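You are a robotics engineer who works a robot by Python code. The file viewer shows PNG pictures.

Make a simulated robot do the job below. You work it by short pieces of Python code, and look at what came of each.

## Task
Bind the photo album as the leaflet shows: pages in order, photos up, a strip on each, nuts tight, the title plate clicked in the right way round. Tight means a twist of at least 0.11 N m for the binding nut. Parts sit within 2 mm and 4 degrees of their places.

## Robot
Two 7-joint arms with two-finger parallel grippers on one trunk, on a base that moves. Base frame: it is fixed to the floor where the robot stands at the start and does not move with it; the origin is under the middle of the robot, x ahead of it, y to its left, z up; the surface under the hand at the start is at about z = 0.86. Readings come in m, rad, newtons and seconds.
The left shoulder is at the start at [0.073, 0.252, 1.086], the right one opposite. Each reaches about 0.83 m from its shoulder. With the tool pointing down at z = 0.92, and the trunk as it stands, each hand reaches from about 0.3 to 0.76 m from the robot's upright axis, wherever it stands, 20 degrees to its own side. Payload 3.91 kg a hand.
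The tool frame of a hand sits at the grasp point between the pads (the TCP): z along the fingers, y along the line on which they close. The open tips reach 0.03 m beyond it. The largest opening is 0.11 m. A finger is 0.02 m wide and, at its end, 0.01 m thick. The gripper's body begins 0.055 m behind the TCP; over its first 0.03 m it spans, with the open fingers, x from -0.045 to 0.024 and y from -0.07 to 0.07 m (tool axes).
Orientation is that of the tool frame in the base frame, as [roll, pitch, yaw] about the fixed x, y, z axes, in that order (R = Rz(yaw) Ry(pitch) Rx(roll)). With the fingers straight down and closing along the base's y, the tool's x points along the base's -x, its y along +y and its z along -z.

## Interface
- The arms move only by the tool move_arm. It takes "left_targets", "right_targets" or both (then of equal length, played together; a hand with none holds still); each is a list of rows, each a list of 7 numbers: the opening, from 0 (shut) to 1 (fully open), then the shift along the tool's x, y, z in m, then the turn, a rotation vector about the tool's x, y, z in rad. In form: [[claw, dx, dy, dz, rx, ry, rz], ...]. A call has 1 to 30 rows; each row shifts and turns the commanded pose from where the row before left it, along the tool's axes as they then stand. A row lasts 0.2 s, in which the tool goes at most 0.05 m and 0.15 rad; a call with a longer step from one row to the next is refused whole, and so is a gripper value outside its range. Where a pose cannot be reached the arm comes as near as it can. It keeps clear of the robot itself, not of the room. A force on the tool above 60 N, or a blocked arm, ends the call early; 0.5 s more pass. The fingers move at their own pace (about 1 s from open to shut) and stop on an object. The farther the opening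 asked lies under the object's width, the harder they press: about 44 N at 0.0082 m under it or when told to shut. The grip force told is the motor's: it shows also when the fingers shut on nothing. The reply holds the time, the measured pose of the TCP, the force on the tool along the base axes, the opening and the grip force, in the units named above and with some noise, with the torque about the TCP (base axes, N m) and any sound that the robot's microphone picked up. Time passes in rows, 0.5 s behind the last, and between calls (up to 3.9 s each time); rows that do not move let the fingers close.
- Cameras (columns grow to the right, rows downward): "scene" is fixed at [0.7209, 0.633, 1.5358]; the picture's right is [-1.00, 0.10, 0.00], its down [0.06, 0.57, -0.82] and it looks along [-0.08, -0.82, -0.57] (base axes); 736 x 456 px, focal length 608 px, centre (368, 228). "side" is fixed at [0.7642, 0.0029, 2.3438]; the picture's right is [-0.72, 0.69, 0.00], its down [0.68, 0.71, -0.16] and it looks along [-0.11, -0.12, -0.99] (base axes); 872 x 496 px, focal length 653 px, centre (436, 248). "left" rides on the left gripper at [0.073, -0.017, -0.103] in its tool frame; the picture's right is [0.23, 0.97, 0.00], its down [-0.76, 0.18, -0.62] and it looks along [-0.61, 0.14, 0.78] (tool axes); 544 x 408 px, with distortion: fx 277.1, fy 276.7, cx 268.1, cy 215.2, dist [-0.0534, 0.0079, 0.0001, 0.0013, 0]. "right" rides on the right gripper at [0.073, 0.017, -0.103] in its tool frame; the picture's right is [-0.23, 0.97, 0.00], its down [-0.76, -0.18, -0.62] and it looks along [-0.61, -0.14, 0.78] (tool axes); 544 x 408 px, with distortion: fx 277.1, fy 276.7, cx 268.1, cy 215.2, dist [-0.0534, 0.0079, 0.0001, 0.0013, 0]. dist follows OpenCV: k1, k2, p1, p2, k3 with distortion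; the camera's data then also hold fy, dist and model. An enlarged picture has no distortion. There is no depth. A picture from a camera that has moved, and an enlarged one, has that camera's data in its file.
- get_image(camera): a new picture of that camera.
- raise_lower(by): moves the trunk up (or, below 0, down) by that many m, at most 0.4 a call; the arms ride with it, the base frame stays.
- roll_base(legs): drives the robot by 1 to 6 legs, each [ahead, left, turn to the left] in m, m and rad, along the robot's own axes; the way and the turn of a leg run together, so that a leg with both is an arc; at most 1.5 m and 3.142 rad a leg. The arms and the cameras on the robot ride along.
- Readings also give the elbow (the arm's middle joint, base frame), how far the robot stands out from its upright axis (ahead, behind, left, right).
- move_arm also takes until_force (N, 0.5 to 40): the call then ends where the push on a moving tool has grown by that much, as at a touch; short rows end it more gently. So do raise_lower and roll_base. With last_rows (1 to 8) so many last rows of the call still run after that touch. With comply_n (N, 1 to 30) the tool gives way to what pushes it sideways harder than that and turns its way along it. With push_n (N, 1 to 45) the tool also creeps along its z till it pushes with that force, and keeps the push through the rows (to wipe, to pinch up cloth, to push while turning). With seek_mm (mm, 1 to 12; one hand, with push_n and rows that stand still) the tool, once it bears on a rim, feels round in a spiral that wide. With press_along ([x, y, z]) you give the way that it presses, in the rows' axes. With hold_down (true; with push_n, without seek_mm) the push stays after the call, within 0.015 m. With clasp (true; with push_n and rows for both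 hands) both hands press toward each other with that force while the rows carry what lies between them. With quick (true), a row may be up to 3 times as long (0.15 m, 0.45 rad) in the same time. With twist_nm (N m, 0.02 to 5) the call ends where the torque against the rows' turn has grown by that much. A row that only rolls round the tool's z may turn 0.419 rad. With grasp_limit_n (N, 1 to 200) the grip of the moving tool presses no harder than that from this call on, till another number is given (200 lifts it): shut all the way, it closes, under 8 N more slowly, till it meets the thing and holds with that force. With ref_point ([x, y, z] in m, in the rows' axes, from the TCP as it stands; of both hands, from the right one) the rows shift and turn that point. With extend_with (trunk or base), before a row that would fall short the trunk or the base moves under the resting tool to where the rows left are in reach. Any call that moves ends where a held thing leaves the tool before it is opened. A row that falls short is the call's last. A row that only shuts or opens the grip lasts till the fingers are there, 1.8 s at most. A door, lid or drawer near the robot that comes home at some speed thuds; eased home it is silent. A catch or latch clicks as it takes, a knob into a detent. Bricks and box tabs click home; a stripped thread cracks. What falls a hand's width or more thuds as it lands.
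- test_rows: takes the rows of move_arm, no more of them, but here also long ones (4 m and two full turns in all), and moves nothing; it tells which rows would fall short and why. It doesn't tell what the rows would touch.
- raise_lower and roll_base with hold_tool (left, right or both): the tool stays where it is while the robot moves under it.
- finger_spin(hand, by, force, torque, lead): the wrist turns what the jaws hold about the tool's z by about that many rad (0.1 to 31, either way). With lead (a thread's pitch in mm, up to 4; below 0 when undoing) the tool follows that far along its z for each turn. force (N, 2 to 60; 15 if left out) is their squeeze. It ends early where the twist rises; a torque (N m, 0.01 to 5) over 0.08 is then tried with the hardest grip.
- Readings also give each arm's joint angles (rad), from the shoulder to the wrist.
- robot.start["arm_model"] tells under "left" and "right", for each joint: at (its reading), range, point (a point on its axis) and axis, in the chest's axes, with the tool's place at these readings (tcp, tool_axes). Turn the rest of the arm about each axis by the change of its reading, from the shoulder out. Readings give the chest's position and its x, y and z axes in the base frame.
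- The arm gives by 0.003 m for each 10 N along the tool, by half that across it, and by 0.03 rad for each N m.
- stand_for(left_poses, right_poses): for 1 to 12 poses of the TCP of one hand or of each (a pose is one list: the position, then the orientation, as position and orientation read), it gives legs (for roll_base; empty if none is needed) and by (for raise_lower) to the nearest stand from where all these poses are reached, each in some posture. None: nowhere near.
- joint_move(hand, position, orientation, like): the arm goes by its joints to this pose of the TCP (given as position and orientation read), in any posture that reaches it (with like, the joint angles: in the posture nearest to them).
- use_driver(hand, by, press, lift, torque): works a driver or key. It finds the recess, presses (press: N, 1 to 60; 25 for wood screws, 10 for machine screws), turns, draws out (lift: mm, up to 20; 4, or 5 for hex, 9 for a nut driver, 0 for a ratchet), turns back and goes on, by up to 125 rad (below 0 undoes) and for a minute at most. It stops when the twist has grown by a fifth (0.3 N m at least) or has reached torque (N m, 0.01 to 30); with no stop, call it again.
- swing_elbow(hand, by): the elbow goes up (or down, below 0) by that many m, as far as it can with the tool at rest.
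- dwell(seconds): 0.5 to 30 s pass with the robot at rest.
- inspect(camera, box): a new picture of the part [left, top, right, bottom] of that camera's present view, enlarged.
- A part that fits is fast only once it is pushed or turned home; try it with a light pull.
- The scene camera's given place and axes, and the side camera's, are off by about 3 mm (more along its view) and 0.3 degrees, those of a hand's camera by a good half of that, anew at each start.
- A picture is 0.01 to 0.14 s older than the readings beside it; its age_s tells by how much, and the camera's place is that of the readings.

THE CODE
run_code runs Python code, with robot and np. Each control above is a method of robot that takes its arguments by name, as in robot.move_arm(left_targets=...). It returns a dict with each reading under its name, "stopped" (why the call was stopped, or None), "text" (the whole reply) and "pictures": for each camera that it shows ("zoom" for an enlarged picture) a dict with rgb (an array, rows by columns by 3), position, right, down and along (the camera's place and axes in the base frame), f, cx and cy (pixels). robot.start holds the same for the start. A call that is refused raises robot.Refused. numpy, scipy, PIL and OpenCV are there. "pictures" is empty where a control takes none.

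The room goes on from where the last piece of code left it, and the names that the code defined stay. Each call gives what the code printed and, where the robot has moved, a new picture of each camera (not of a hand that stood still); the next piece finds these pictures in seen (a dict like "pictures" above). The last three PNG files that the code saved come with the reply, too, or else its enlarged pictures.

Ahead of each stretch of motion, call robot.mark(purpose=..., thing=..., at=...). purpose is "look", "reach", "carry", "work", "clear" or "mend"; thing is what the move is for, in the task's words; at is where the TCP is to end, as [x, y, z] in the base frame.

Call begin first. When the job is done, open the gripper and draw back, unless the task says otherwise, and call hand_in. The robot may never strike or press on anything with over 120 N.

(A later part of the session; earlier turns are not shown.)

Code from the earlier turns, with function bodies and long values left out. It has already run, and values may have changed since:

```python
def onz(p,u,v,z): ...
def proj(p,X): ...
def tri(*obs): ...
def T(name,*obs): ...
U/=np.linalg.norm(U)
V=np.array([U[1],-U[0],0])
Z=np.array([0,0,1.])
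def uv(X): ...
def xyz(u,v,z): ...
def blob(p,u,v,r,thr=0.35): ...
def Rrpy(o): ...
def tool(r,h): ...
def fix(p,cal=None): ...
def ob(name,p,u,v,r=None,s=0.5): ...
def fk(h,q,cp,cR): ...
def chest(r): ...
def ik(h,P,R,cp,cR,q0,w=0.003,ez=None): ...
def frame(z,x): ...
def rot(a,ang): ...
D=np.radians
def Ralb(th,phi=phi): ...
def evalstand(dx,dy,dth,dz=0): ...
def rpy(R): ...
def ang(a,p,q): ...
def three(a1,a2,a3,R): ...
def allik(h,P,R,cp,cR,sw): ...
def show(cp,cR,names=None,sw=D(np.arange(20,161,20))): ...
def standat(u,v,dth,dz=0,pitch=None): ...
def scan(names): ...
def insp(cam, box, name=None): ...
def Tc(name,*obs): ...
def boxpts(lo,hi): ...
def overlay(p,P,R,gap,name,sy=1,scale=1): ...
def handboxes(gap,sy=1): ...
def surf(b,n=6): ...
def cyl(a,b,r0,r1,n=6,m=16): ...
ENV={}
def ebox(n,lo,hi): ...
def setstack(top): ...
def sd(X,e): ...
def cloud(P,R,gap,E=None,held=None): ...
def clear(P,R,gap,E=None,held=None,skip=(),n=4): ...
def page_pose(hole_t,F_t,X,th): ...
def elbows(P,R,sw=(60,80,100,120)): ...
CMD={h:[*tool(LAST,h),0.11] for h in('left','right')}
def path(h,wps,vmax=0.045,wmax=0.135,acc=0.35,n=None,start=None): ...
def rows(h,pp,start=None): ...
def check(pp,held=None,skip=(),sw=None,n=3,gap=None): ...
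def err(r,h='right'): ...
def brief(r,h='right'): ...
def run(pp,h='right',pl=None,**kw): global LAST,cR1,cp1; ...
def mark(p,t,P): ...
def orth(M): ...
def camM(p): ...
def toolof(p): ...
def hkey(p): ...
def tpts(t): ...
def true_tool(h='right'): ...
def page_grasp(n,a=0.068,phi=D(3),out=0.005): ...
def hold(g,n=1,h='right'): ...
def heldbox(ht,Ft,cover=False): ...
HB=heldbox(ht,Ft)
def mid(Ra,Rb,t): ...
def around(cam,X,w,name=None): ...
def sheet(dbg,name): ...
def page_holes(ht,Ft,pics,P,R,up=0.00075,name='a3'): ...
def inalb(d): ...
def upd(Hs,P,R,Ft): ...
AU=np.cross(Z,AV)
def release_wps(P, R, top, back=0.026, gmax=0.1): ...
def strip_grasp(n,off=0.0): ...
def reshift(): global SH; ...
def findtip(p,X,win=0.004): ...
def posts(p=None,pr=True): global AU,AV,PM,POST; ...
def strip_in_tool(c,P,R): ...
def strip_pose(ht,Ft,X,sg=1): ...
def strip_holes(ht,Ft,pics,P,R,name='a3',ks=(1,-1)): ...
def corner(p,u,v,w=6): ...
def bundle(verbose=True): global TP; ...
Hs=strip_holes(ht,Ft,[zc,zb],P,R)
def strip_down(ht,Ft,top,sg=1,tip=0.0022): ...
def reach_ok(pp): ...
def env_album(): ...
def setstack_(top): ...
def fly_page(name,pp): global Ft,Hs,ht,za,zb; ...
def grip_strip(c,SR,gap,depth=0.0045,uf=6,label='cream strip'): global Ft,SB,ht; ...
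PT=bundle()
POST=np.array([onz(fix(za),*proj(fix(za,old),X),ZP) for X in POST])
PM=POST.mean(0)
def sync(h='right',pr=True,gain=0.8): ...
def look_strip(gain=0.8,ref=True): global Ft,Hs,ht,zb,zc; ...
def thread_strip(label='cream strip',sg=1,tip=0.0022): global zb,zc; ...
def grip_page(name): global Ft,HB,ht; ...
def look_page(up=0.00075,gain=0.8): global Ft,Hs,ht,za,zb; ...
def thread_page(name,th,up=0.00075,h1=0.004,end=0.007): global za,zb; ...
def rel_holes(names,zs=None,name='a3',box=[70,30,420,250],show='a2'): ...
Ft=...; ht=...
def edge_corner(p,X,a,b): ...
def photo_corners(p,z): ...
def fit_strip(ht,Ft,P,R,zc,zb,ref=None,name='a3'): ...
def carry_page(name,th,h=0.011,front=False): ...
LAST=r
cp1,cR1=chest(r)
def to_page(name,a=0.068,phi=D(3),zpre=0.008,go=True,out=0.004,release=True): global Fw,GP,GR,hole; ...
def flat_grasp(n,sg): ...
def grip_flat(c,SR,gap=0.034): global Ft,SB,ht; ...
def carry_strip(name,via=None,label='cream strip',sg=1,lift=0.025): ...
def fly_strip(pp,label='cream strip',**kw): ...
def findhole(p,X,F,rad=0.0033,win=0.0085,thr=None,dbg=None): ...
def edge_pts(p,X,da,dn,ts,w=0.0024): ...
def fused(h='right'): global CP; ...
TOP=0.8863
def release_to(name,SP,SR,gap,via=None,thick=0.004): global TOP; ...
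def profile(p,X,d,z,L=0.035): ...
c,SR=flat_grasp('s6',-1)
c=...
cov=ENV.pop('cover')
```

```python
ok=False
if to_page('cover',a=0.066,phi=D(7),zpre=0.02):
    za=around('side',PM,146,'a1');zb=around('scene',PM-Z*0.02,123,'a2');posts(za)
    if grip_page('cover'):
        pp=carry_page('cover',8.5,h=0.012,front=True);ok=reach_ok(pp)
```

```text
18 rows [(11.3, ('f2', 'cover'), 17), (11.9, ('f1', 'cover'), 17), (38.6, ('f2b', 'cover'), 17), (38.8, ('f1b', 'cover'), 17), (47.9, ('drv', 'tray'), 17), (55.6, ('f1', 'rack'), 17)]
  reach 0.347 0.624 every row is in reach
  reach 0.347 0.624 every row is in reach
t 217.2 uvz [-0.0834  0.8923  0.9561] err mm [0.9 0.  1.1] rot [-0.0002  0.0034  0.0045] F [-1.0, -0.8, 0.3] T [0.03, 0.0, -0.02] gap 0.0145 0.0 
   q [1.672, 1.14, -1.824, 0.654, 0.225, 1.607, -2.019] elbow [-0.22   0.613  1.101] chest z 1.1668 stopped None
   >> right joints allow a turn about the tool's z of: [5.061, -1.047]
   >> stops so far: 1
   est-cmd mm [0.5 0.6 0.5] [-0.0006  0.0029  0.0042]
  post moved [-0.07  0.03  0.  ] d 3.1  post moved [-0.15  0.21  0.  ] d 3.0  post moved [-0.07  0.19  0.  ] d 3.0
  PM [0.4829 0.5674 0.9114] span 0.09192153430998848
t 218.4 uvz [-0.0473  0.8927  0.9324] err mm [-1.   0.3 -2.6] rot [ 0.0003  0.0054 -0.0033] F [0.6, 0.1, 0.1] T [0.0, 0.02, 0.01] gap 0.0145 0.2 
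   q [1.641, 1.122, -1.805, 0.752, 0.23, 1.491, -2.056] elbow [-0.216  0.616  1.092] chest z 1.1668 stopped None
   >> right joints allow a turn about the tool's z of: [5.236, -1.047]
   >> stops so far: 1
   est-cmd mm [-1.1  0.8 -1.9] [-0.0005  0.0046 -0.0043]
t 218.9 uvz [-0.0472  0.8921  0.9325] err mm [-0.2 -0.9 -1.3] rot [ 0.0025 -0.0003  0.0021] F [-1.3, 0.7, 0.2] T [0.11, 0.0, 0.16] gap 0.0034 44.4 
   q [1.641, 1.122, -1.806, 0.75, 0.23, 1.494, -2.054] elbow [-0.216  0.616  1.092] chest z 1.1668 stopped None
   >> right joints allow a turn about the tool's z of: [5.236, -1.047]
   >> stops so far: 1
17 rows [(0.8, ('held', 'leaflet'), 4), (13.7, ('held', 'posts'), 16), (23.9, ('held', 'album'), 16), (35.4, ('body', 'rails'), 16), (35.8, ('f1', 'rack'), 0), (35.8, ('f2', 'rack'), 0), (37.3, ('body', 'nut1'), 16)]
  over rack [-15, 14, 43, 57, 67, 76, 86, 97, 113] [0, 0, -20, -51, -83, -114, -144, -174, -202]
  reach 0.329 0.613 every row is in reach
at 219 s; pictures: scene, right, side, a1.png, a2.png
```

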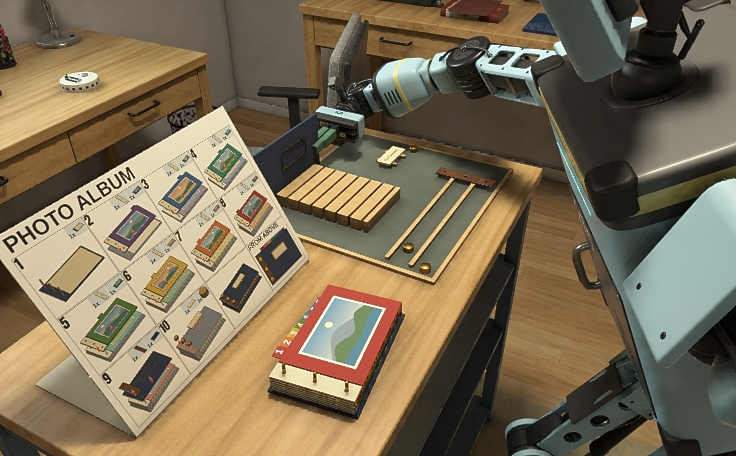

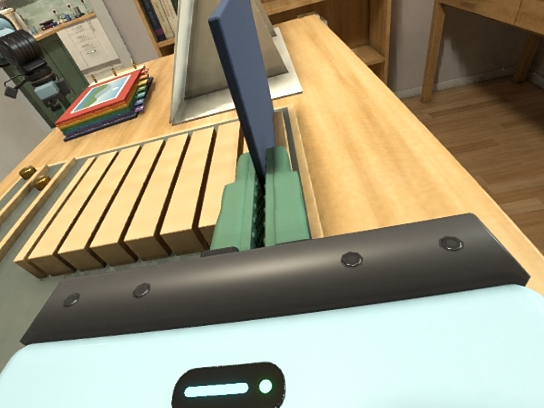

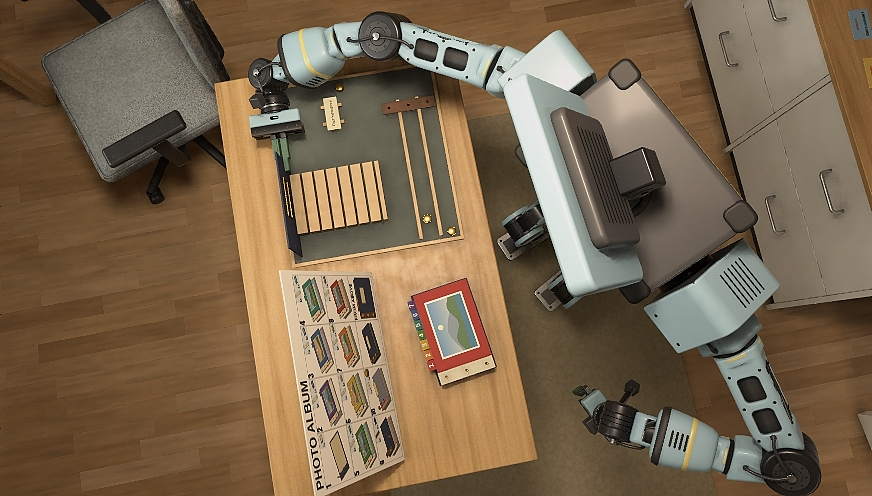

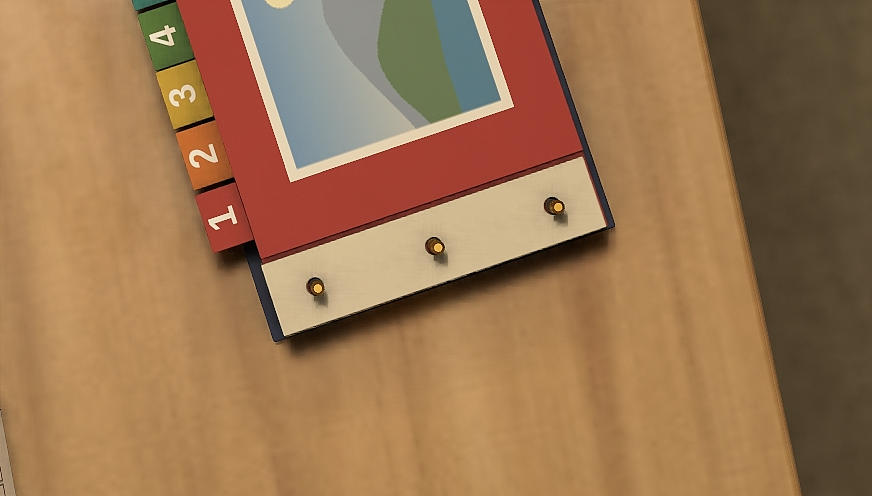

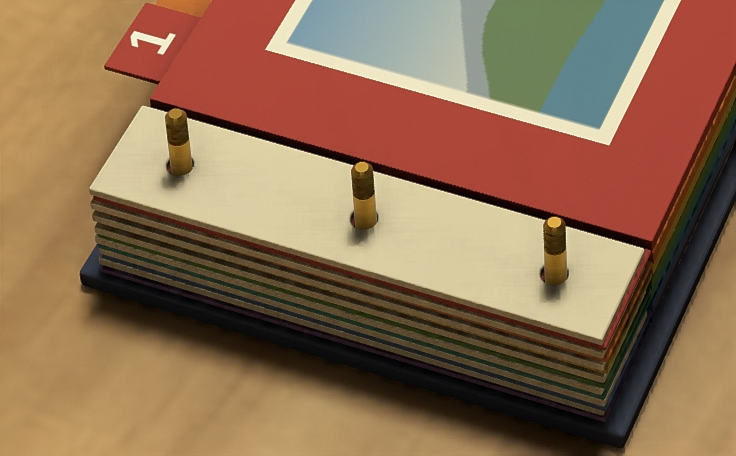

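```python
P,R=CMD['right'][:2];HP_,HR_=page_pose(ht,Ft,PM+Z*0.012,D(8.5))
wps=[(P+Z*0.047,R,0),(P+Z*0.075-V*0.04,mid(R,HR_,0.04),0),(xyz(-0.02,0.725,1.03),mid(R,HR_,0.3),0),(xyz(0.15,0.63,1.04),mid(R,HR_,0.7),0),(HP_+Z*0.055-U*0.012,mid(R,HR_,0.98),0),(HP_+Z*0.02,HR_,0),(HP_,HR_,0)]
pp=path('right',wps,vmax=0.042)
check(pp,held=HB,skip=[('held','rack'),('held','tray'),('held','table')],sw=100,n=8,gap=0.004)
print([round(float(sd(p+surf(HB,9)@r.T,ENV['rack']).min())*1000) for p,r,g in pp],[round(float(sd(p+surf(HB,12)@r.T,ENV['leaflet']).min())*1000) for p,r,g in pp])
ok=reach_ok(pp)
```

```text
18 rows [(13.7, ('held', 'posts'), 17), (23.9, ('held', 'album'), 17), (35.3, ('f1', 'rack'), 0), (35.3, ('f2', 'rack'), 0), (35.4, ('body', 'rails'), 17), (37.3, ('body', 'nut1'), 17), (40.5, ('drv', 'tray'), 0), (40.6, ('f1b', 'album'), 17)]
[-14, 12, 39, 49, 54, 58, 63, 73, 93, 114, 133, 148, 163, 178, 193, 199, 191, 187] [77, 69, 59, 57, 54, 66, 91, 105, 116, 125, 133, 140, 143, 143, 141, 128, 114, 107]
  reach 0.322 0.613 every row is in reach
at 219 s; pictures: scene, side
```

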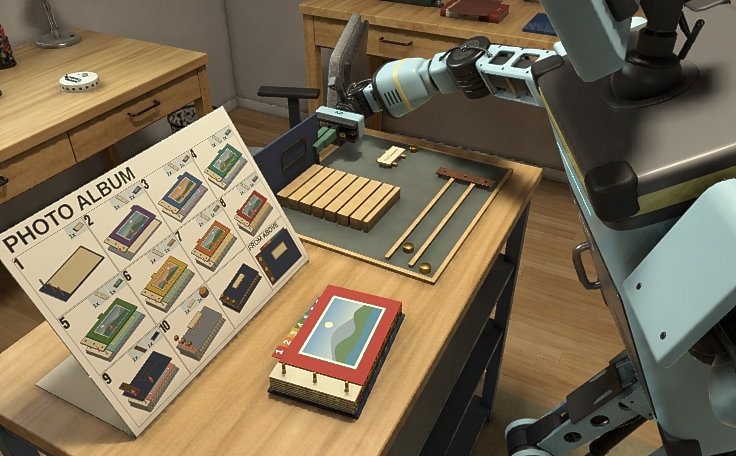

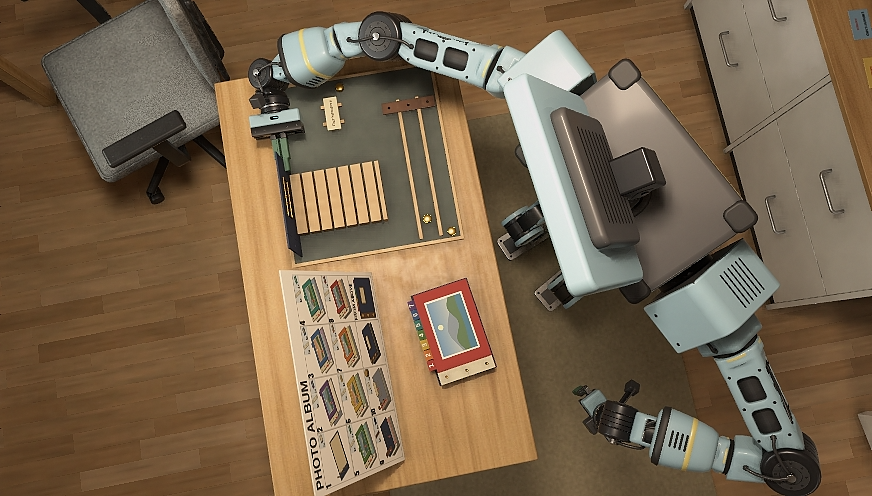

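```python
mark('carry','cover',pp[-1][0]);r=run(pp);look_page(up=0.002)
```

```text
t 223.0 uvz [0.2865 0.5941 0.9516] err mm [ 0.8 -0.2 -1.5] rot [ 0.0034 -0.0081  0.0001] F [1.6, -0.1, 0.1] T [-0.08, 0.03, -0.03] gap 0.0032 44.2 
   q [1.566, 1.026, -1.653, 2.108, -0.031, 0.257, -0.433] elbow [-0.188  0.629  1.076] chest z 1.1678 stopped None
   >> right joints allow a turn about the tool's z of: [4.538, -3.491]
   >> stops so far: 1
   est-cmd mm [ 1.3 -0.1 -0.9] [ 0.0023 -0.0096  0.0012]
     side d 6.35 res 0.04 n 48     scene d 6.36 res 0.04 n 48  vs model [ 0.2 -0.  -0.2] ray miss 0.11
     side d 6.31 res 0.03 n 48     scene d 6.40 res 0.03 n 48  vs model [ 0.   0.  -0.1] ray miss 0.1
     side d 6.38 res 0.04 n 48     scene d 6.36 res 0.03 n 48  vs model [-0.  0. -0.] ray miss 0.09
[[ 1.07 -0.13  9.55]
 [ 0.91 -0.22  9.74]
 [ 0.74 -0.21  9.98]]
at 223 s; pictures: scene, right, side, a1.png, a2.png, a3.png
```

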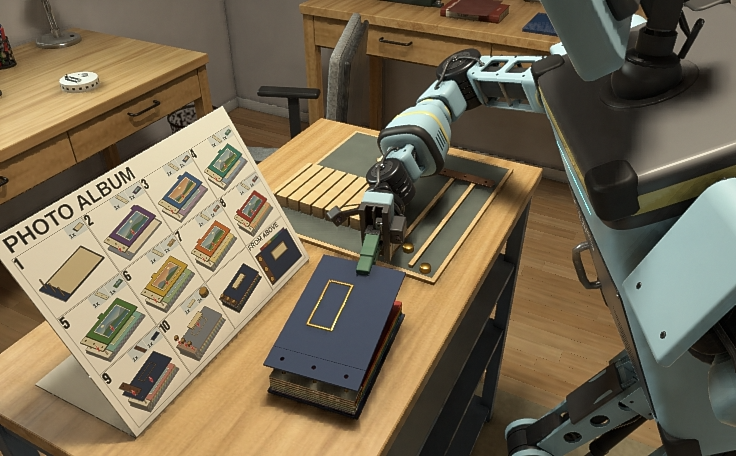

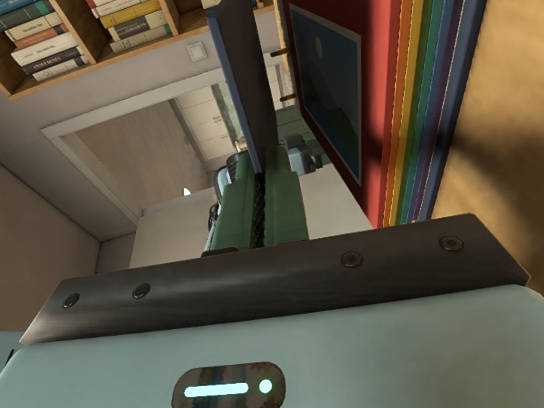

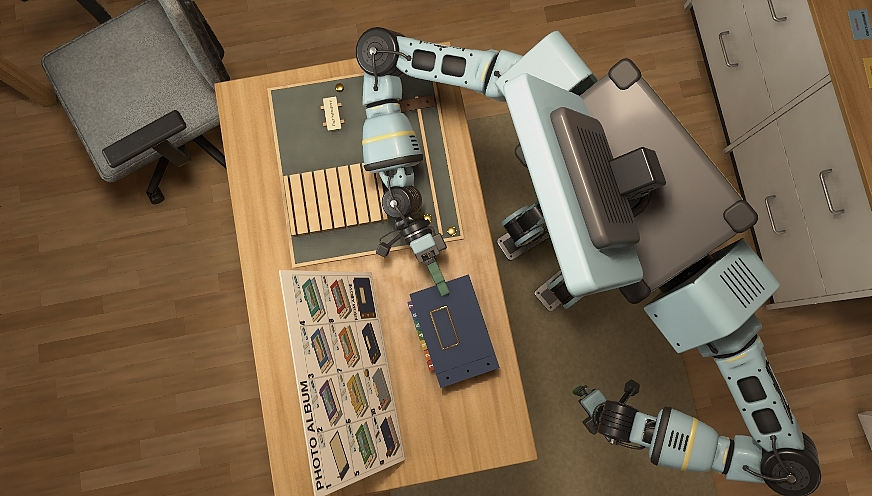

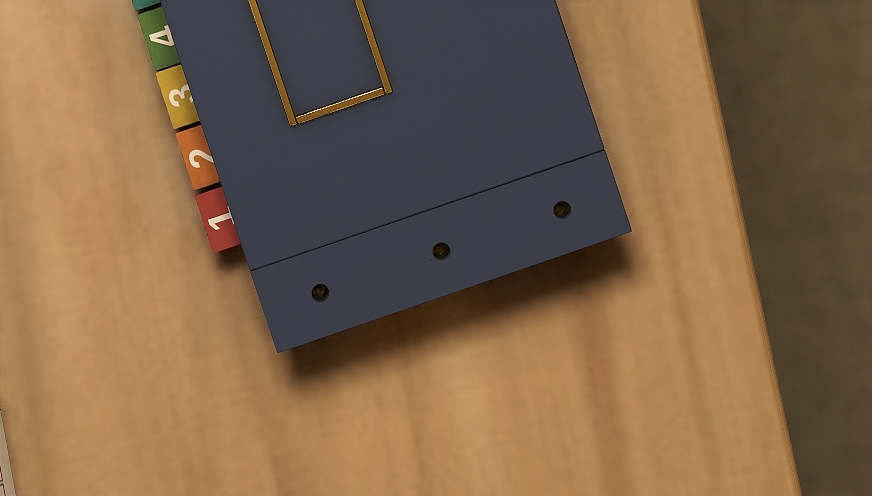

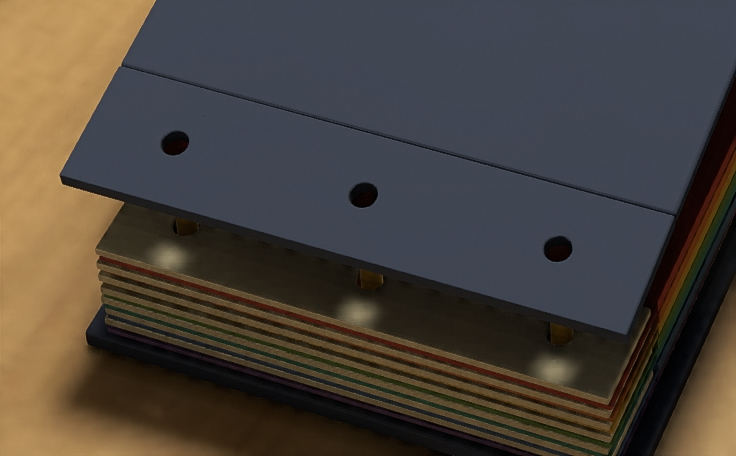

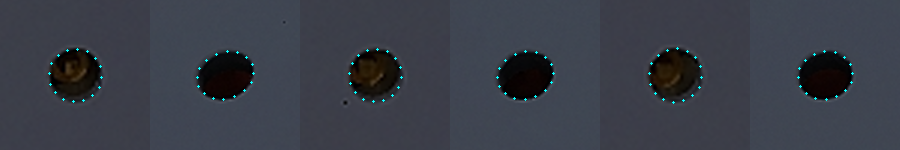

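```python
thread_page('cover',8.5,up=0.002,h1=0.005,end=0.006)
```

```text
t 223.8 uvz [0.2847 0.5934 0.9457] err mm [-1.  -0.3 -0.5] rot [ 0.0038  0.0024 -0.0035] F [-0.3, 0.1, -0.5] T [-0.13, 0.07, 0.02] gap 0.0032 44.2 
   q [1.51, 1.03, -1.616, 2.101, -0.024, 0.264, -0.469] elbow [-0.192  0.62   1.064] chest z 1.1678 stopped None
   >> right joints allow a turn about the tool's z of: [4.538, -3.491]
   >> stops so far: 1
   est-cmd mm [-1.1  0.  -0.2] [ 0.0025  0.0023 -0.0033]
     side d 6.35 res 0.05 n 48     scene d 6.38 res 0.02 n 48  vs model [-1.   1.1  0.9] ray miss 0.06
     side d 6.49 res 0.07 n 48     scene d 6.38 res 0.03 n 48  vs model [-0.9  1.2  0.8] ray miss 0.05
     side d 6.44 res 0.05 n 48     scene d 6.35 res 0.03 n 48  vs model [-0.6  1.1  0.9] ray miss 0.01
[[-1.61  1.19  6.03]
 [-1.41  1.15  5.94]
 [-1.1   1.19  6.07]]
still off
at 224 s; pictures: scene, right, side, a1.png, a2.png, a3.png
```

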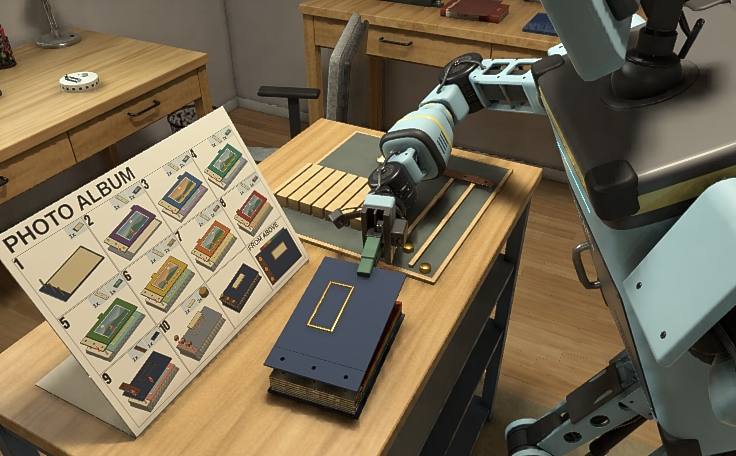

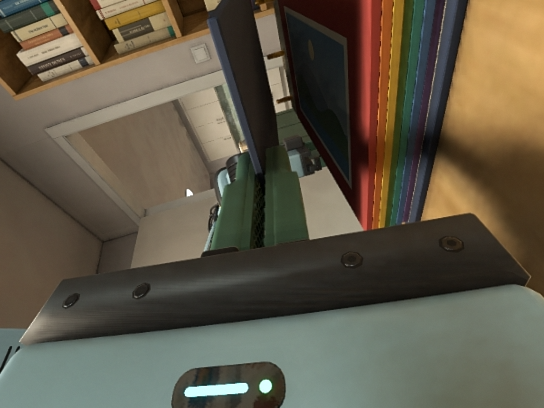

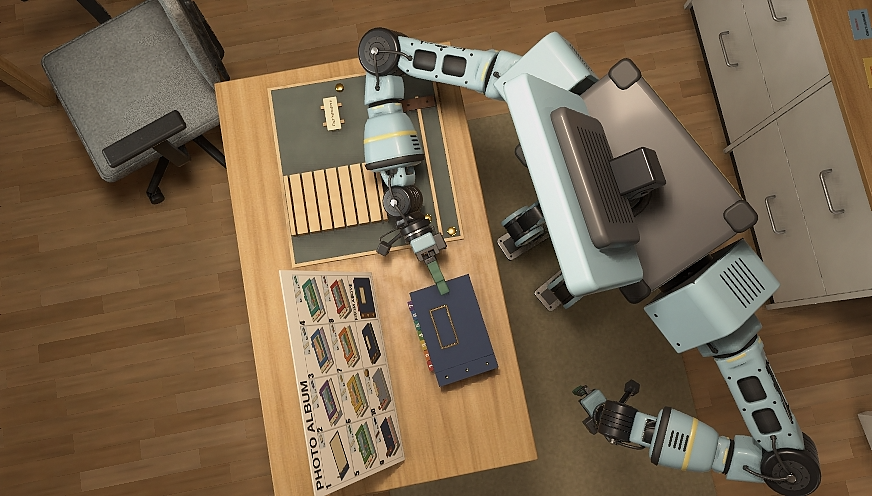

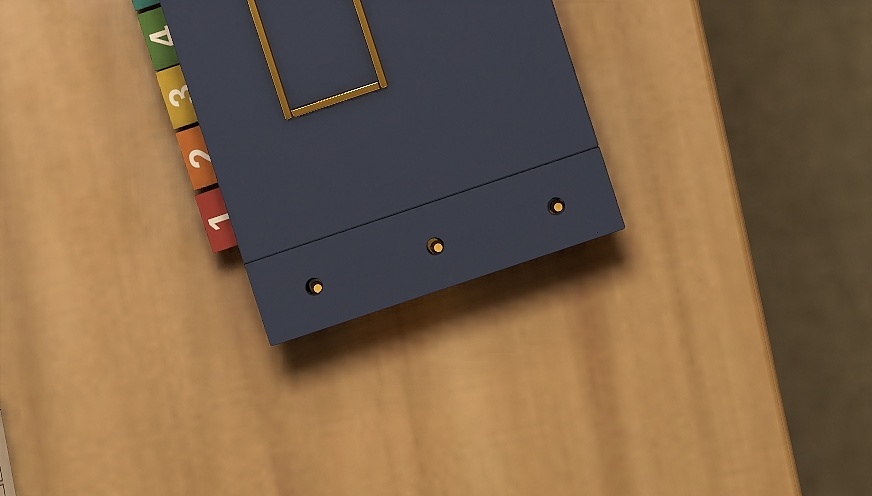

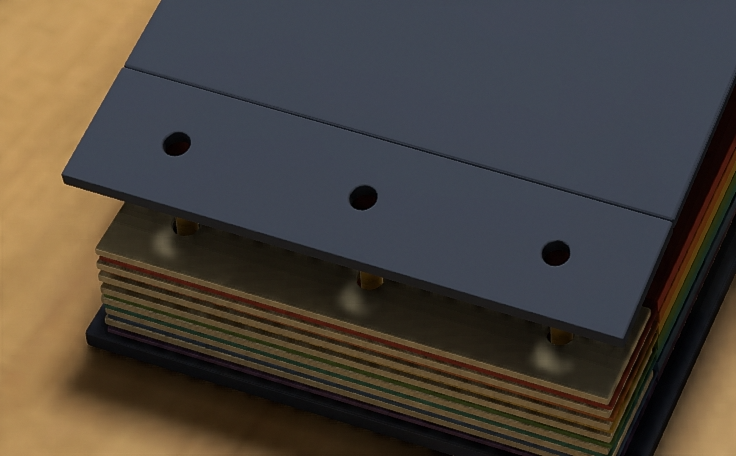

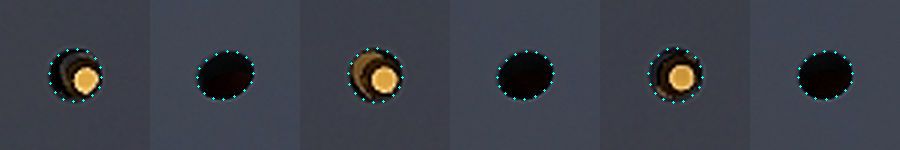

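```python
P,R=CMD['right'][:2];d=PM-Hs.mean(0);d[2]=0
r=run([(P+d*0.65-Z*0.001,R,0),(P+d*0.65-Z*0.0022,R,0)]);look_page(0.002,0.3)
e=inalb(Hs-POST)
if np.hypot(e[:,0],e[:,1]).max()<1.2:
    P,R=CMD['right'][:2];d=(PM-Hs.mean(0))*0.6;d[2]=0;dz=Hs.mean(0)[2]-(TOP+0.006)
    pp=path('right',[(P+d-Z*0.004,R,0),(P+d-Z*dz,R,0)],vmax=0.004,acc=0.7);check(pp,sw=95,gap=0.004)
    r=run(pp,until_force=5);sync(gain=0.6)
    za=around('side',PM,146,'a1');zb=around('scene',PM-Z*0.015,123,'a2')
```

```text
t 224.4 uvz [0.2848 0.5928 0.9426] err mm [-1.1 -0.1 -1.3] rot [ 0.0028  0.0015 -0.0011] F [-0.5, 1.0, -1.0] T [-0.14, 0.04, 0.01] gap 0.0032 43.6 
   q [1.503, 1.025, -1.613, 2.098, -0.026, 0.264, -0.475] elbow [-0.191  0.623  1.065] chest z 1.1677 stopped None
   >> right joints allow a turn about the tool's z of: [4.538, -3.491]
   >> stops so far: 1
   est-cmd mm [-0.3  0.6 -0.5] [ 0.0005  0.0016 -0.0017]
     side d 6.36 res 0.04 n 48     scene d 6.37 res 0.04 n 48  vs model [ 0.8 -0.2  0.1] ray miss 0.03
     side d 6.42 res 0.04 n 48     scene d 6.39 res 0.02 n 48  vs model [ 0.7 -0.2  0.1] ray miss 0.02
     side d 6.36 res 0.05 n 48     scene d 6.36 res 0.04 n 48  vs model [ 0.7 -0.2  0.2] ray miss 0.01
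[[-0.08  0.64  3.82]
 [ 0.17  0.55  3.86]
 [ 0.37  0.6   3.93]]
5 rows [(10.9, ('body', 'rails'), 4), (15.8, ('body', 'nut1'), 4), (16.5, ('f1b', 'album'), 4)]
t 225.8 uvz [0.2844 0.5924 0.9277] err mm [-1.3 -0.3 -1.1] rot [ 0.0022  0.0032 -0.0017] F [0.4, 0.0, -0.9] T [-0.05, -0.05, 0.05] gap 0.0032 44.1 
   q [1.445, 1.012, -1.588, 2.066, -0.03, 0.281, -0.511] elbow [-0.19   0.621  1.051] chest z 1.1677 stopped None
   >> right joints allow a turn about the tool's z of: [4.538, -3.491]
   >> stops so far: 1
   est-cmd mm [-0.7  0.3 -1.3] [ 0.0007  0.0033 -0.0006]
at 226 s; pictures: scene, right, side, a3.png, a1.png, a2.png
```

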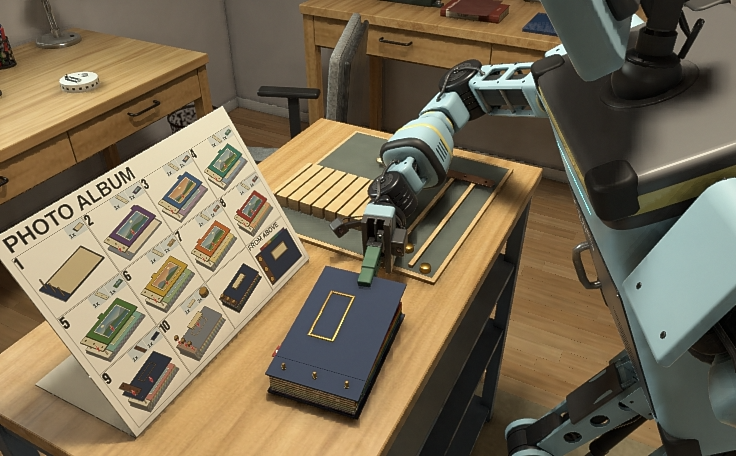

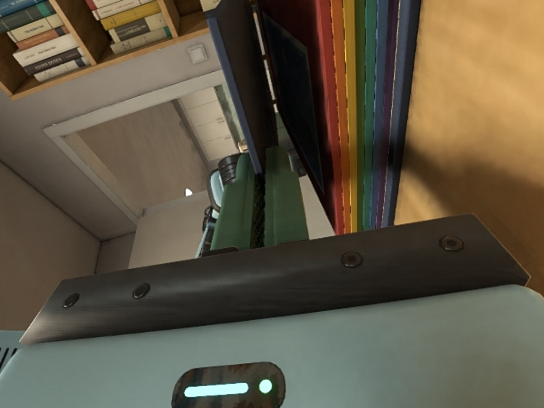

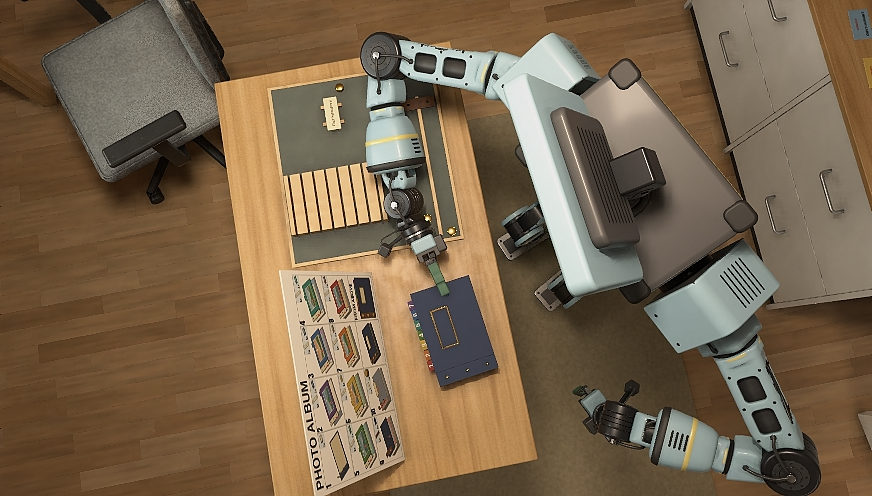

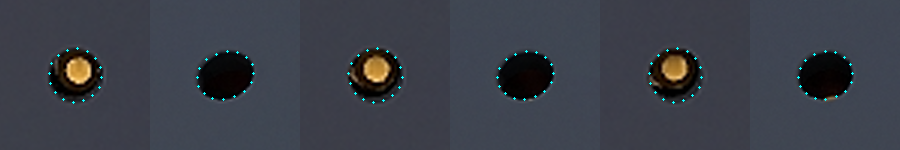

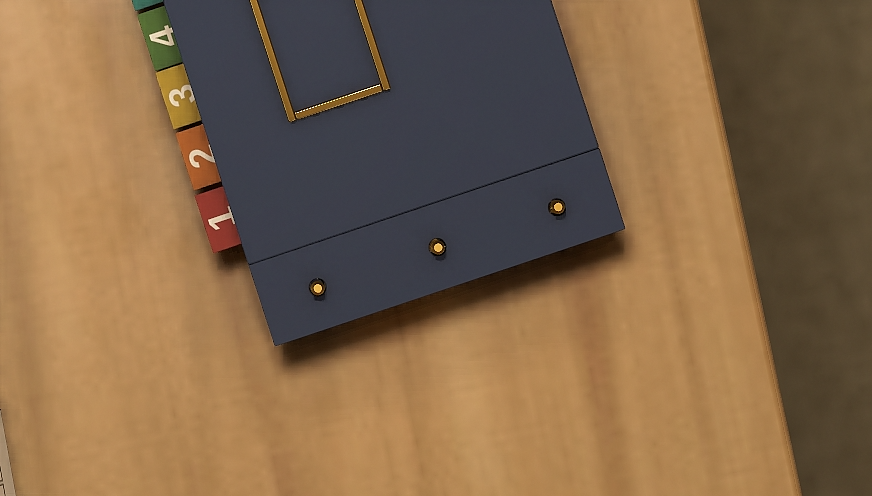

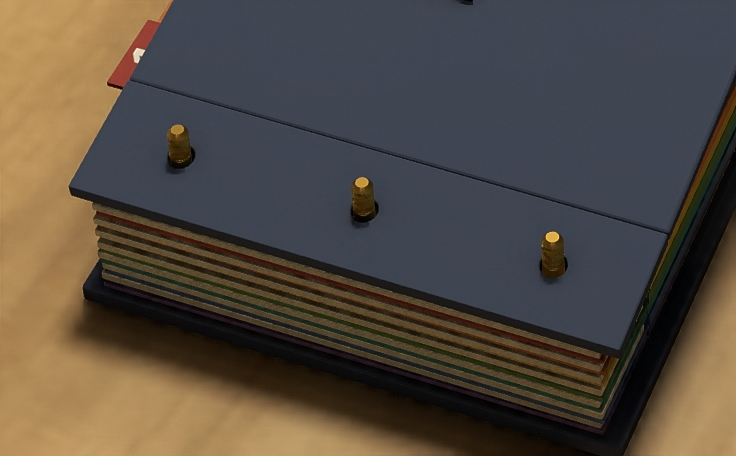

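```python
print(ENV)
print({k:np.round(uv(v),4) for k,v in PT.items()})
```

```text
{'rack': (array([ 0.6863, -0.4051,  0.884 ]), array([[ 0.5621,  0.8271,  0.    ],
       [ 0.8271, -0.5621,  0.    ],
       [ 0.    ,  0.    ,  1.    ]]), array([0.0705, 0.112 , 0.015 ])), 'tray': (array([ 0.578 , -0.4276,  0.865 ]), array([[ 0.5621,  0.8271,  0.    ],
       [ 0.8271, -0.5621,  0.    ],
       [ 0.    ,  0.    ,  1.    ]]), array([0.218, 0.199, 0.004])), 'table': (array([ 0.7319, -0.2589,  0.681 ]), array([[ 0.5621,  0.8271,  0.    ],
       [ 0.8271, -0.5621,  0.    ],
       [ 0.    ,  0.    ,  1.    ]]), array([0.495 , 0.2965, 0.18  ])), 'rails': (array([ 0.4937, -0.3292,  0.873 ]), array([[ 0.5621,  0.8271,  0.    ],
       [ 0.8271, -0.5621,  0.    ],
       [ 0.    ,  0.    ,  1.    ]]), array([0.173, 0.028, 0.004])), 'plate': (array([ 0.5524, -0.5631,  0.876 ]), array([[ 0.5621,  0.8271,  0.    ],
       [ 0.8271, -0.5621,  0.    ],
       [ 0.    ,  0.    ,  1.    ]]), array([0.0405, 0.026 , 0.007 ])), 'br': (array([ 0.4088, -0.4544,  0.8792]), array([[ 0.5621,  0.8271,  0.    ],
       [ 0.8271, -0.5621,  0.    ],
       [ 0.    ,  0.    ,  1.    ]]), array([0.0135, 0.062 , 0.0022])), 'nut1': (array([ 0.5656, -0.2264,  0.875 ]), array([[ 0.5621,  0.8271,  0.    ],
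       [ 0.8271, -0.5621,  0.    ],
       [ 0.    ,  0.    ,  1.    ]]), array([0.01 , 0.01 , 0.006])), 'nut2': (array([ 0.5456, -0.1665,  0.875 ]), array([[ 0.5621,  0.8271,  0.    ],
       [ 0.8271, -0.5621,  0.    ],
       [ 0.    ,  0.    ,  1.    ]]), array([0.01 , 0.01 , 0.006])), 'nut3': (array([ 0.4951, -0.6005,  0.875 ]), array([[ 0.5621,  0.8271,  0.    ],
       [ 0.8271, -0.5621,  0.    ],
       [ 0.    ,  0.    ,  1.    ]]), array([0.01 , 0.01 , 0.006])), 'leaflet': (array([ 0.924 , -0.0981,  0.999 ]), array([[ 0.5621, -0.7158,  0.4144],
       [ 0.8271,  0.4864, -0.2816],
       [-0.    ,  0.501 ,  0.8654]]), array([0.21  , 0.004 , 0.1537])), 'album': (array([ 0.7018, -0.0006,  0.8771]), array([[ 0.4332,  0.9013,  0.    ],
       [ 0.9013, -0.4332,  0.    ],
       [-0.    ,  0.    ,  1.    ]]), array([0.105 , 0.067 , 0.0171])), 'posts': (array([0.7408, 0.0805, 0.8864]), array([[ 0.4332,  0.9013,  0.    ],
       [ 0.9013, -0.4332,  0.    ],
       [-0.    ,  0.    ,  1.    ]]), array([0.0025, 0.0485, 0.025 ]))}
{'s1_0': array([0.0692, 0.6396, 0.8803]), 's1_1': array([0.0692, 0.5936, 0.8803]), 's1_2': array([0.0693, 0.5476, 0.8803]), 's2_0': array([-0.0223,  0.6371,  0.8803]), 's2_1': array([-0.0223,  0.5912,  0.8803]), 's2_2': array([-0.0223,  0.5452,  0.8803]), 's3_0': array([-0.0617,  0.6393,  0.8803]), 's3_1': array([-0.0617,  0.5933,  0.8803]), 's3_2': array([-0.0617,  0.5473,  0.8803]), 's4_0': array([-0.1027,  0.6397,  0.8803]), 's4_1': array([-0.1027,  0.5937,  0.8803]), 's4_2': array([-0.1027,  0.5477,  0.8803]), 'br_0': array([-0.1458,  0.6397,  0.882 ]), 'br_1': array([-0.1458,  0.5937,  0.882 ]), 'br_2': array([-0.1458,  0.5477,  0.882 ]), 's5_0': array([-0.1678,  0.6819,  0.8723]), 's5_1': array([-0.1228,  0.6914,  0.8723]), 's5_2': array([-0.0778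,  0.7008,  0.8723]), 's6_0': array([-0.2146,  0.8028,  0.8723]), 's6_1': array([-0.2145,  0.8488,  0.8723]), 's6_2': array([-0.2144,  0.8948,  0.8723]), 's7_0': array([-0.1596,  0.8569,  0.8723]), 'p0': array([0.4884, 0.6116, 0.9113]), 'p1': array([0.4816, 0.5662, 0.9113]), 'p2': array([0.4749, 0.5207, 0.9113]), 'pa0': array([0.302 , 0.6566, 0.8663]), 'pa1': array([0.2829, 0.5331, 0.8663]), 'pa2': array([0.457 , 0.5067, 0.8663]), 'pa3': array([0.4757, 0.6301, 0.8663]), 'top_blue': array([-0.0367,  0.6966,  0.9947]), 'top_green': array([-0.037 ,  0.7244,  0.9947]), 'top_orange': array([-0.0371,  0.7524,  0.9947]), 'top_purple': array([-0.0371,  0.7802,  0.9947]), 'top_red': array([-0.0372,  0.8083,  0.9947]), 'top_teal': array([-0.037 ,  0.8361,  0.9947]), 'top_yellow': array([-0.0371,  0.8642,  0.9947]), 'top_cover': array([-0.0419,  0.8922,  1.0043]), 'ph0': array([0.4504, 0.6144, 0.8706]), 'ph1': array([0.4371, 0.5284, 0.8706]), 'hs0': array([0.4909, 0.6091, 0.9218]), 'hs1': array([0.4773, 0.518 , 0.922 ]), 's7_1': array([-0.1146,  0.8665,  0.8723]), 's7_2': array([-0.0697,  0.8762,  0.8723])}
at 226 s; pictures: none, as the robot has not moved
```

```python
from PIL import Image
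for cam,n in [('side','a1'),('scene','a2'),('right','a3')]:
    r=robot.get_image(camera=cam)
    im=Image.fromarray(r['pictures'][cam]['rgb']); im=im.resize((im.width*3//2,im.height*3//2),Image.LANCZOS); im.save(n+'.png')
print(LAST['text'])
```

```text
t: 225.8
left_position: [0.5942, 0.361, 0.7962]
left_orientation: [3.141, 0.002, 3.0]
left_wrist_force: [-0.1, 0.2, 0.2]
left_torque: [-0.02, 0.0, 0.0]
left_finger_gap: 0.1102
left_grasp_force: 0.0
left_joint angles: [0.833, 1.435, -1.007, 2.32, 1.044, -1.237, 0.932]
left_elbow: [0.4326, 0.6011, 1.0997]
right_position: [0.6498, -0.0977, 0.9277]
right_orientation: [-1.713, 0.018, -0.336]
right_wrist_force: [0.4, 0.0, -0.9]
right_torque: [-0.05, -0.05, 0.05]
right_finger_gap: 0.0032
right_grasp_force: 44.1
right_joint angles: [1.445, 1.012, -1.588, 2.066, -0.03, 0.281, -0.511]
right_elbow: [0.4066, -0.5057, 1.0511]
right joints allow a turn about the tool's z of: [4.538, -3.491]
trunk travel left (down, up): [-0.421, 0.093]
robot x, y, heading: [0.2515, 0.0375, -0.147]
stands out: [0.49, 0.282, 0.649, 0.584]
chest position: [0.293, 0.036, 1.1677]
chest axes: [[0.9001, -0.1292, -0.4161], [0.1421, 0.9899, -0.0001], [0.4118, -0.0591, 0.9093]]
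stops so far: 1
at 226 s; pictures: a1.png, a2.png, a3.png
```

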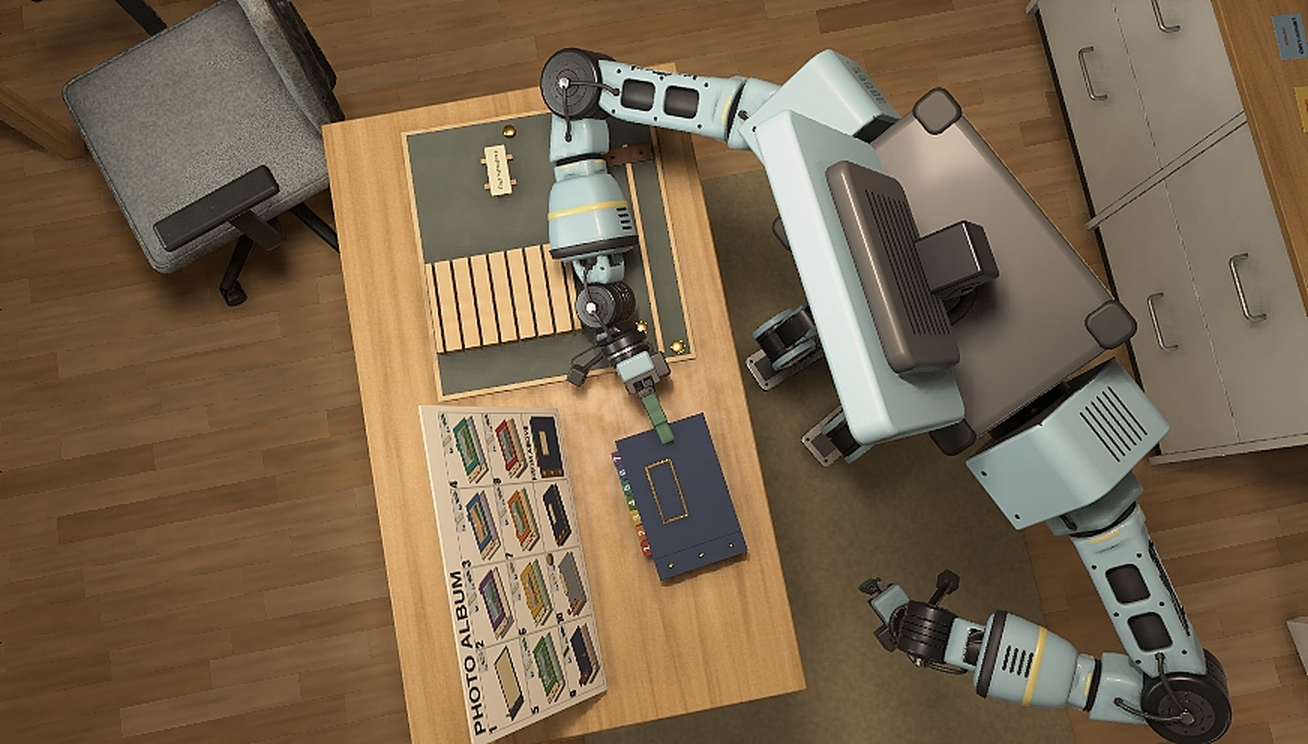

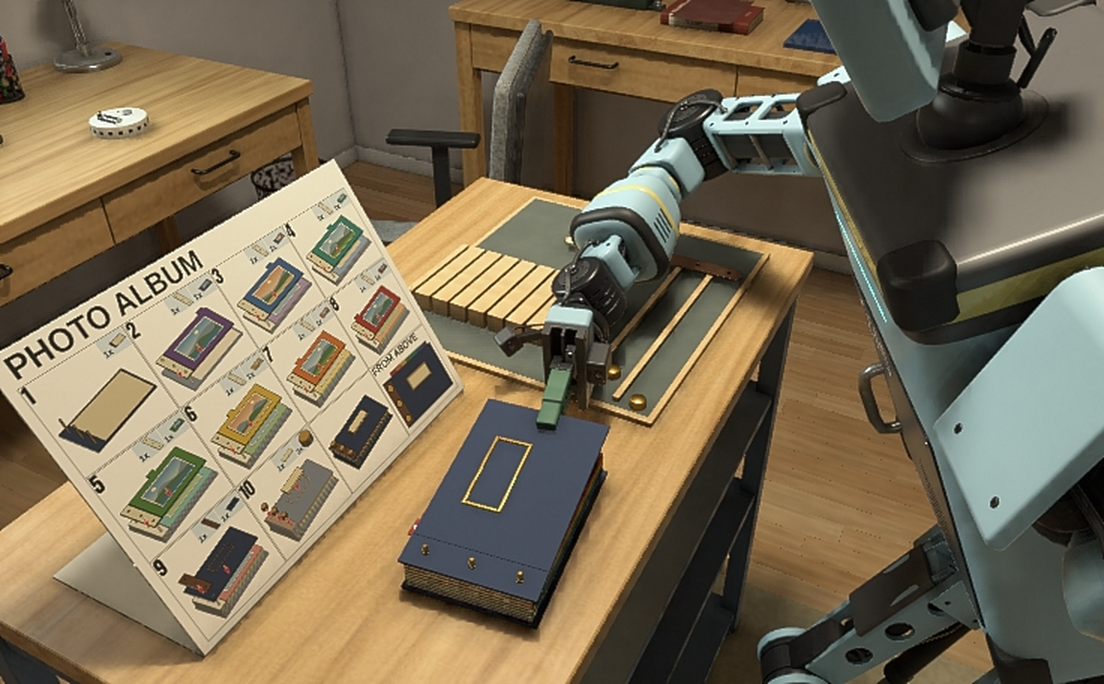

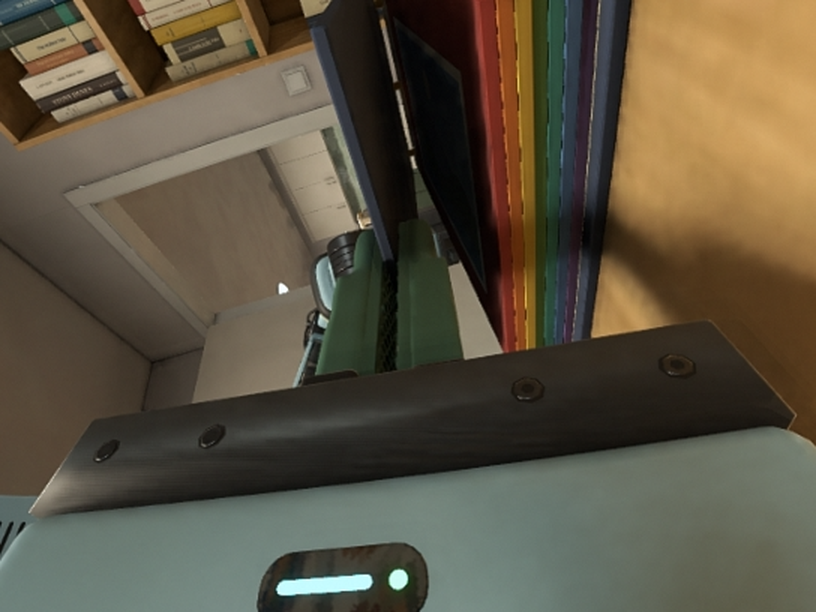

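```python
c,SR=strip_grasp('br');SP=c+Z*0.04
S=cp1+cR1@np.array([0.02,-0.252,0]);print('S',uv(S))
for X in (SP,c+Z*0.025):
    print(uv(X),np.linalg.norm(X-0.19*SR[:,2]-S))
env_album();P,R=CMD['right'][:2];g,at=release_wps(P,R,TOP);print(g)
def rel_plan(SP,SR,gap,via):
    env_album();P,R=CMD['right'][:2];g,at=release_wps(P,R,TOP)
    wps=[at(-AU*0.004+Z*0.001,10),at(-AU*0.016+Z*0.002,22),at(-AU*0.028+Z*0.007,32),at(-AU*0.040+Z*0.045,48)]
    R4=wps[-1][1]
    wps+=[(p,mid(R4,SR,t),0.5*(g+gap)) for p,t in(via or [])]
    wps+=[(SP+Z*0.025,SR,gap),(SP,SR,gap)]
    pp=hold(g,2)+path('right',wps,vmax=0.047,wmax=0.145,start=(P,R,g))
    check(pp,sw=100,n=4);check(pp[8:],sw=100,n=8);reach_ok(pp[:30]);return pp
pp=rel_plan(SP,SR,0.042,[(xyz(0.12,0.64,0.99),0.6),(xyz(-0.03,0.645,0.97),0.95)])
for p,r,g in pp: print(np.round(uv(p),3),round(np.linalg.norm(p-0.19*r[:,2]-S),3))
```

```text
S [-0.024   0.349   1.1594]
[-0.1458  0.5937  0.922 ] 0.27741889876391507
[-0.1458  0.5937  0.907 ] 0.2803701432406166
0.03100000000000002
20 rows [(4.0, ('f1', 'album'), 0), (5.8, ('f1b', 'album'), 0), (10.0, ('body', 'rails'), 0), (12.9, ('f1', 'br'), 19)]
12 rows [(12.9, ('f1', 'br'), 11), (13.2, ('f2', 'br'), 11), (15.1, ('f1', 'rails'), 11), (15.1, ('f2', 'rails'), 11), (23.1, ('f1', 'tray'), 11), (23.1, ('f2', 'tray'), 11), (49.8, ('f2', 'rack'), 7), (53.5, ('f1', 'rack'), 6)]
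  reach 0.275 0.379 every row is in reach
[0.285 0.593 0.928] 0.379
[0.285 0.593 0.928] 0.379
[0.285 0.593 0.93 ] 0.374
[0.285 0.593 0.933] 0.364
[0.282 0.593 0.936] 0.353
[0.276 0.594 0.941] 0.345
[0.272 0.595 0.949] 0.34
[0.27  0.595 0.973] 0.339
[0.267 0.596 0.987] 0.344
[0.229 0.611 0.989] 0.34
[0.185 0.626 0.99 ] 0.333
[0.139 0.637 0.99 ] 0.325
[0.093 0.641 0.989] 0.314
[0.047 0.644 0.983] 0.305
[0.001 0.645 0.975] 0.299
[-0.045  0.643  0.968] 0.297
[-0.088  0.627  0.963] 0.287
[-0.128  0.605  0.957] 0.277
[-0.146  0.594  0.938] 0.275
[-0.146  0.594  0.922] 0.277
at 226 s; pictures: scene, side
```

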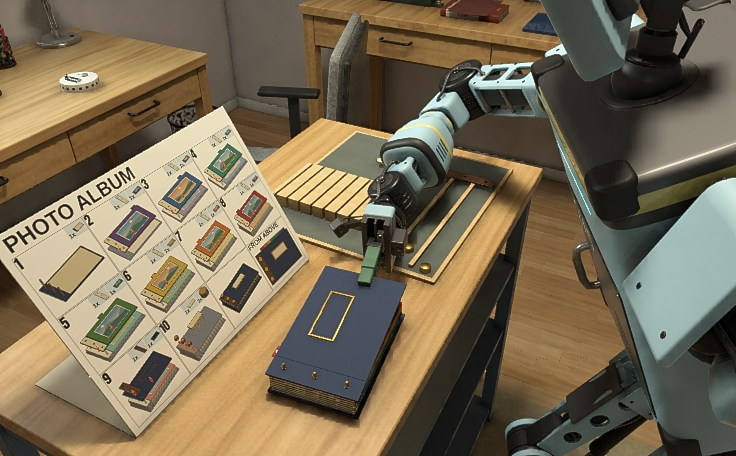

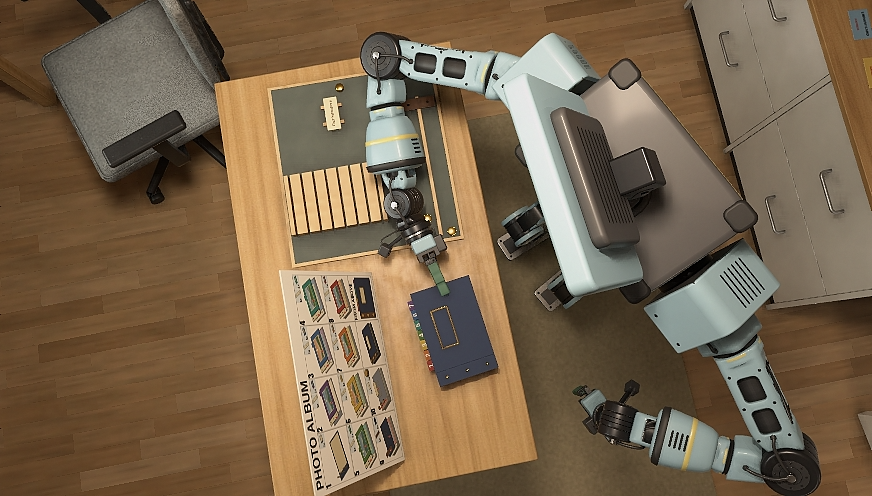

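```python
gap=0.042
ok=release_to('cover',SP,SR,gap,via=[(xyz(0.12,0.64,0.99),0.6),(xyz(-0.03,0.645,0.97),0.95)],thick=0.004)
print(ok,TOP)
hs=rel_holes(['br_0','br_1','br_2'])
zs=around('scene',PM-Z*0.015,123,'a1')
```

```text
g 0.03100000000000002
20 rows [(4.0, ('f1', 'album'), 0), (5.8, ('f1b', 'album'), 0), (10.0, ('body', 'rails'), 0), (12.9, ('f1', 'br'), 19)]
12 rows [(12.9, ('f1', 'br'), 11), (13.2, ('f2', 'br'), 11), (15.1, ('f1', 'rails'), 11), (15.1, ('f2', 'rails'), 11), (23.1, ('f1', 'tray'), 11), (23.1, ('f2', 'tray'), 11), (49.8, ('f2', 'rack'), 7), (53.5, ('f1', 'rack'), 6)]
  reach 0.275 0.379 every row is in reach
t 230.9 uvz [-0.1478  0.5961  0.9222] err mm [-2.   2.4  0.2] rot [-0.002   0.0036 -0.0015] F [-0.4, -0.1, -0.7] T [-0.01, -0.02, -0.02] gap 0.0413 0.1 
   q [2.421, 2.108, -2.039, 2.431, -1.78, 1.667, 0.817] elbow [-0.349  0.364  1.088] chest z 1.1705 stopped None
   >> right joints allow a turn about the tool's z of: [2.269, -3.84]
   >> stops so far: 1
   est-cmd mm [-0.7  1.5  1.6] [-0.0016  0.0031 -0.    ]
True 0.8983
   br_0 vs model [-0.29 -0.91  0.  ] d 6.9 in tool [43.8 -0.2 41.3]
   br_1 vs model [-0.05 -1.26  0.  ] d 6.85 in tool [-2.5 -0.4 41.3]
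   br_2 vs model [-0.06 -0.96  0.  ] d 6.58 in tool [-48.2  -0.5  41.2]
at 231 s; pictures: scene, right, side, a2.png, a3.png, a1.png
```

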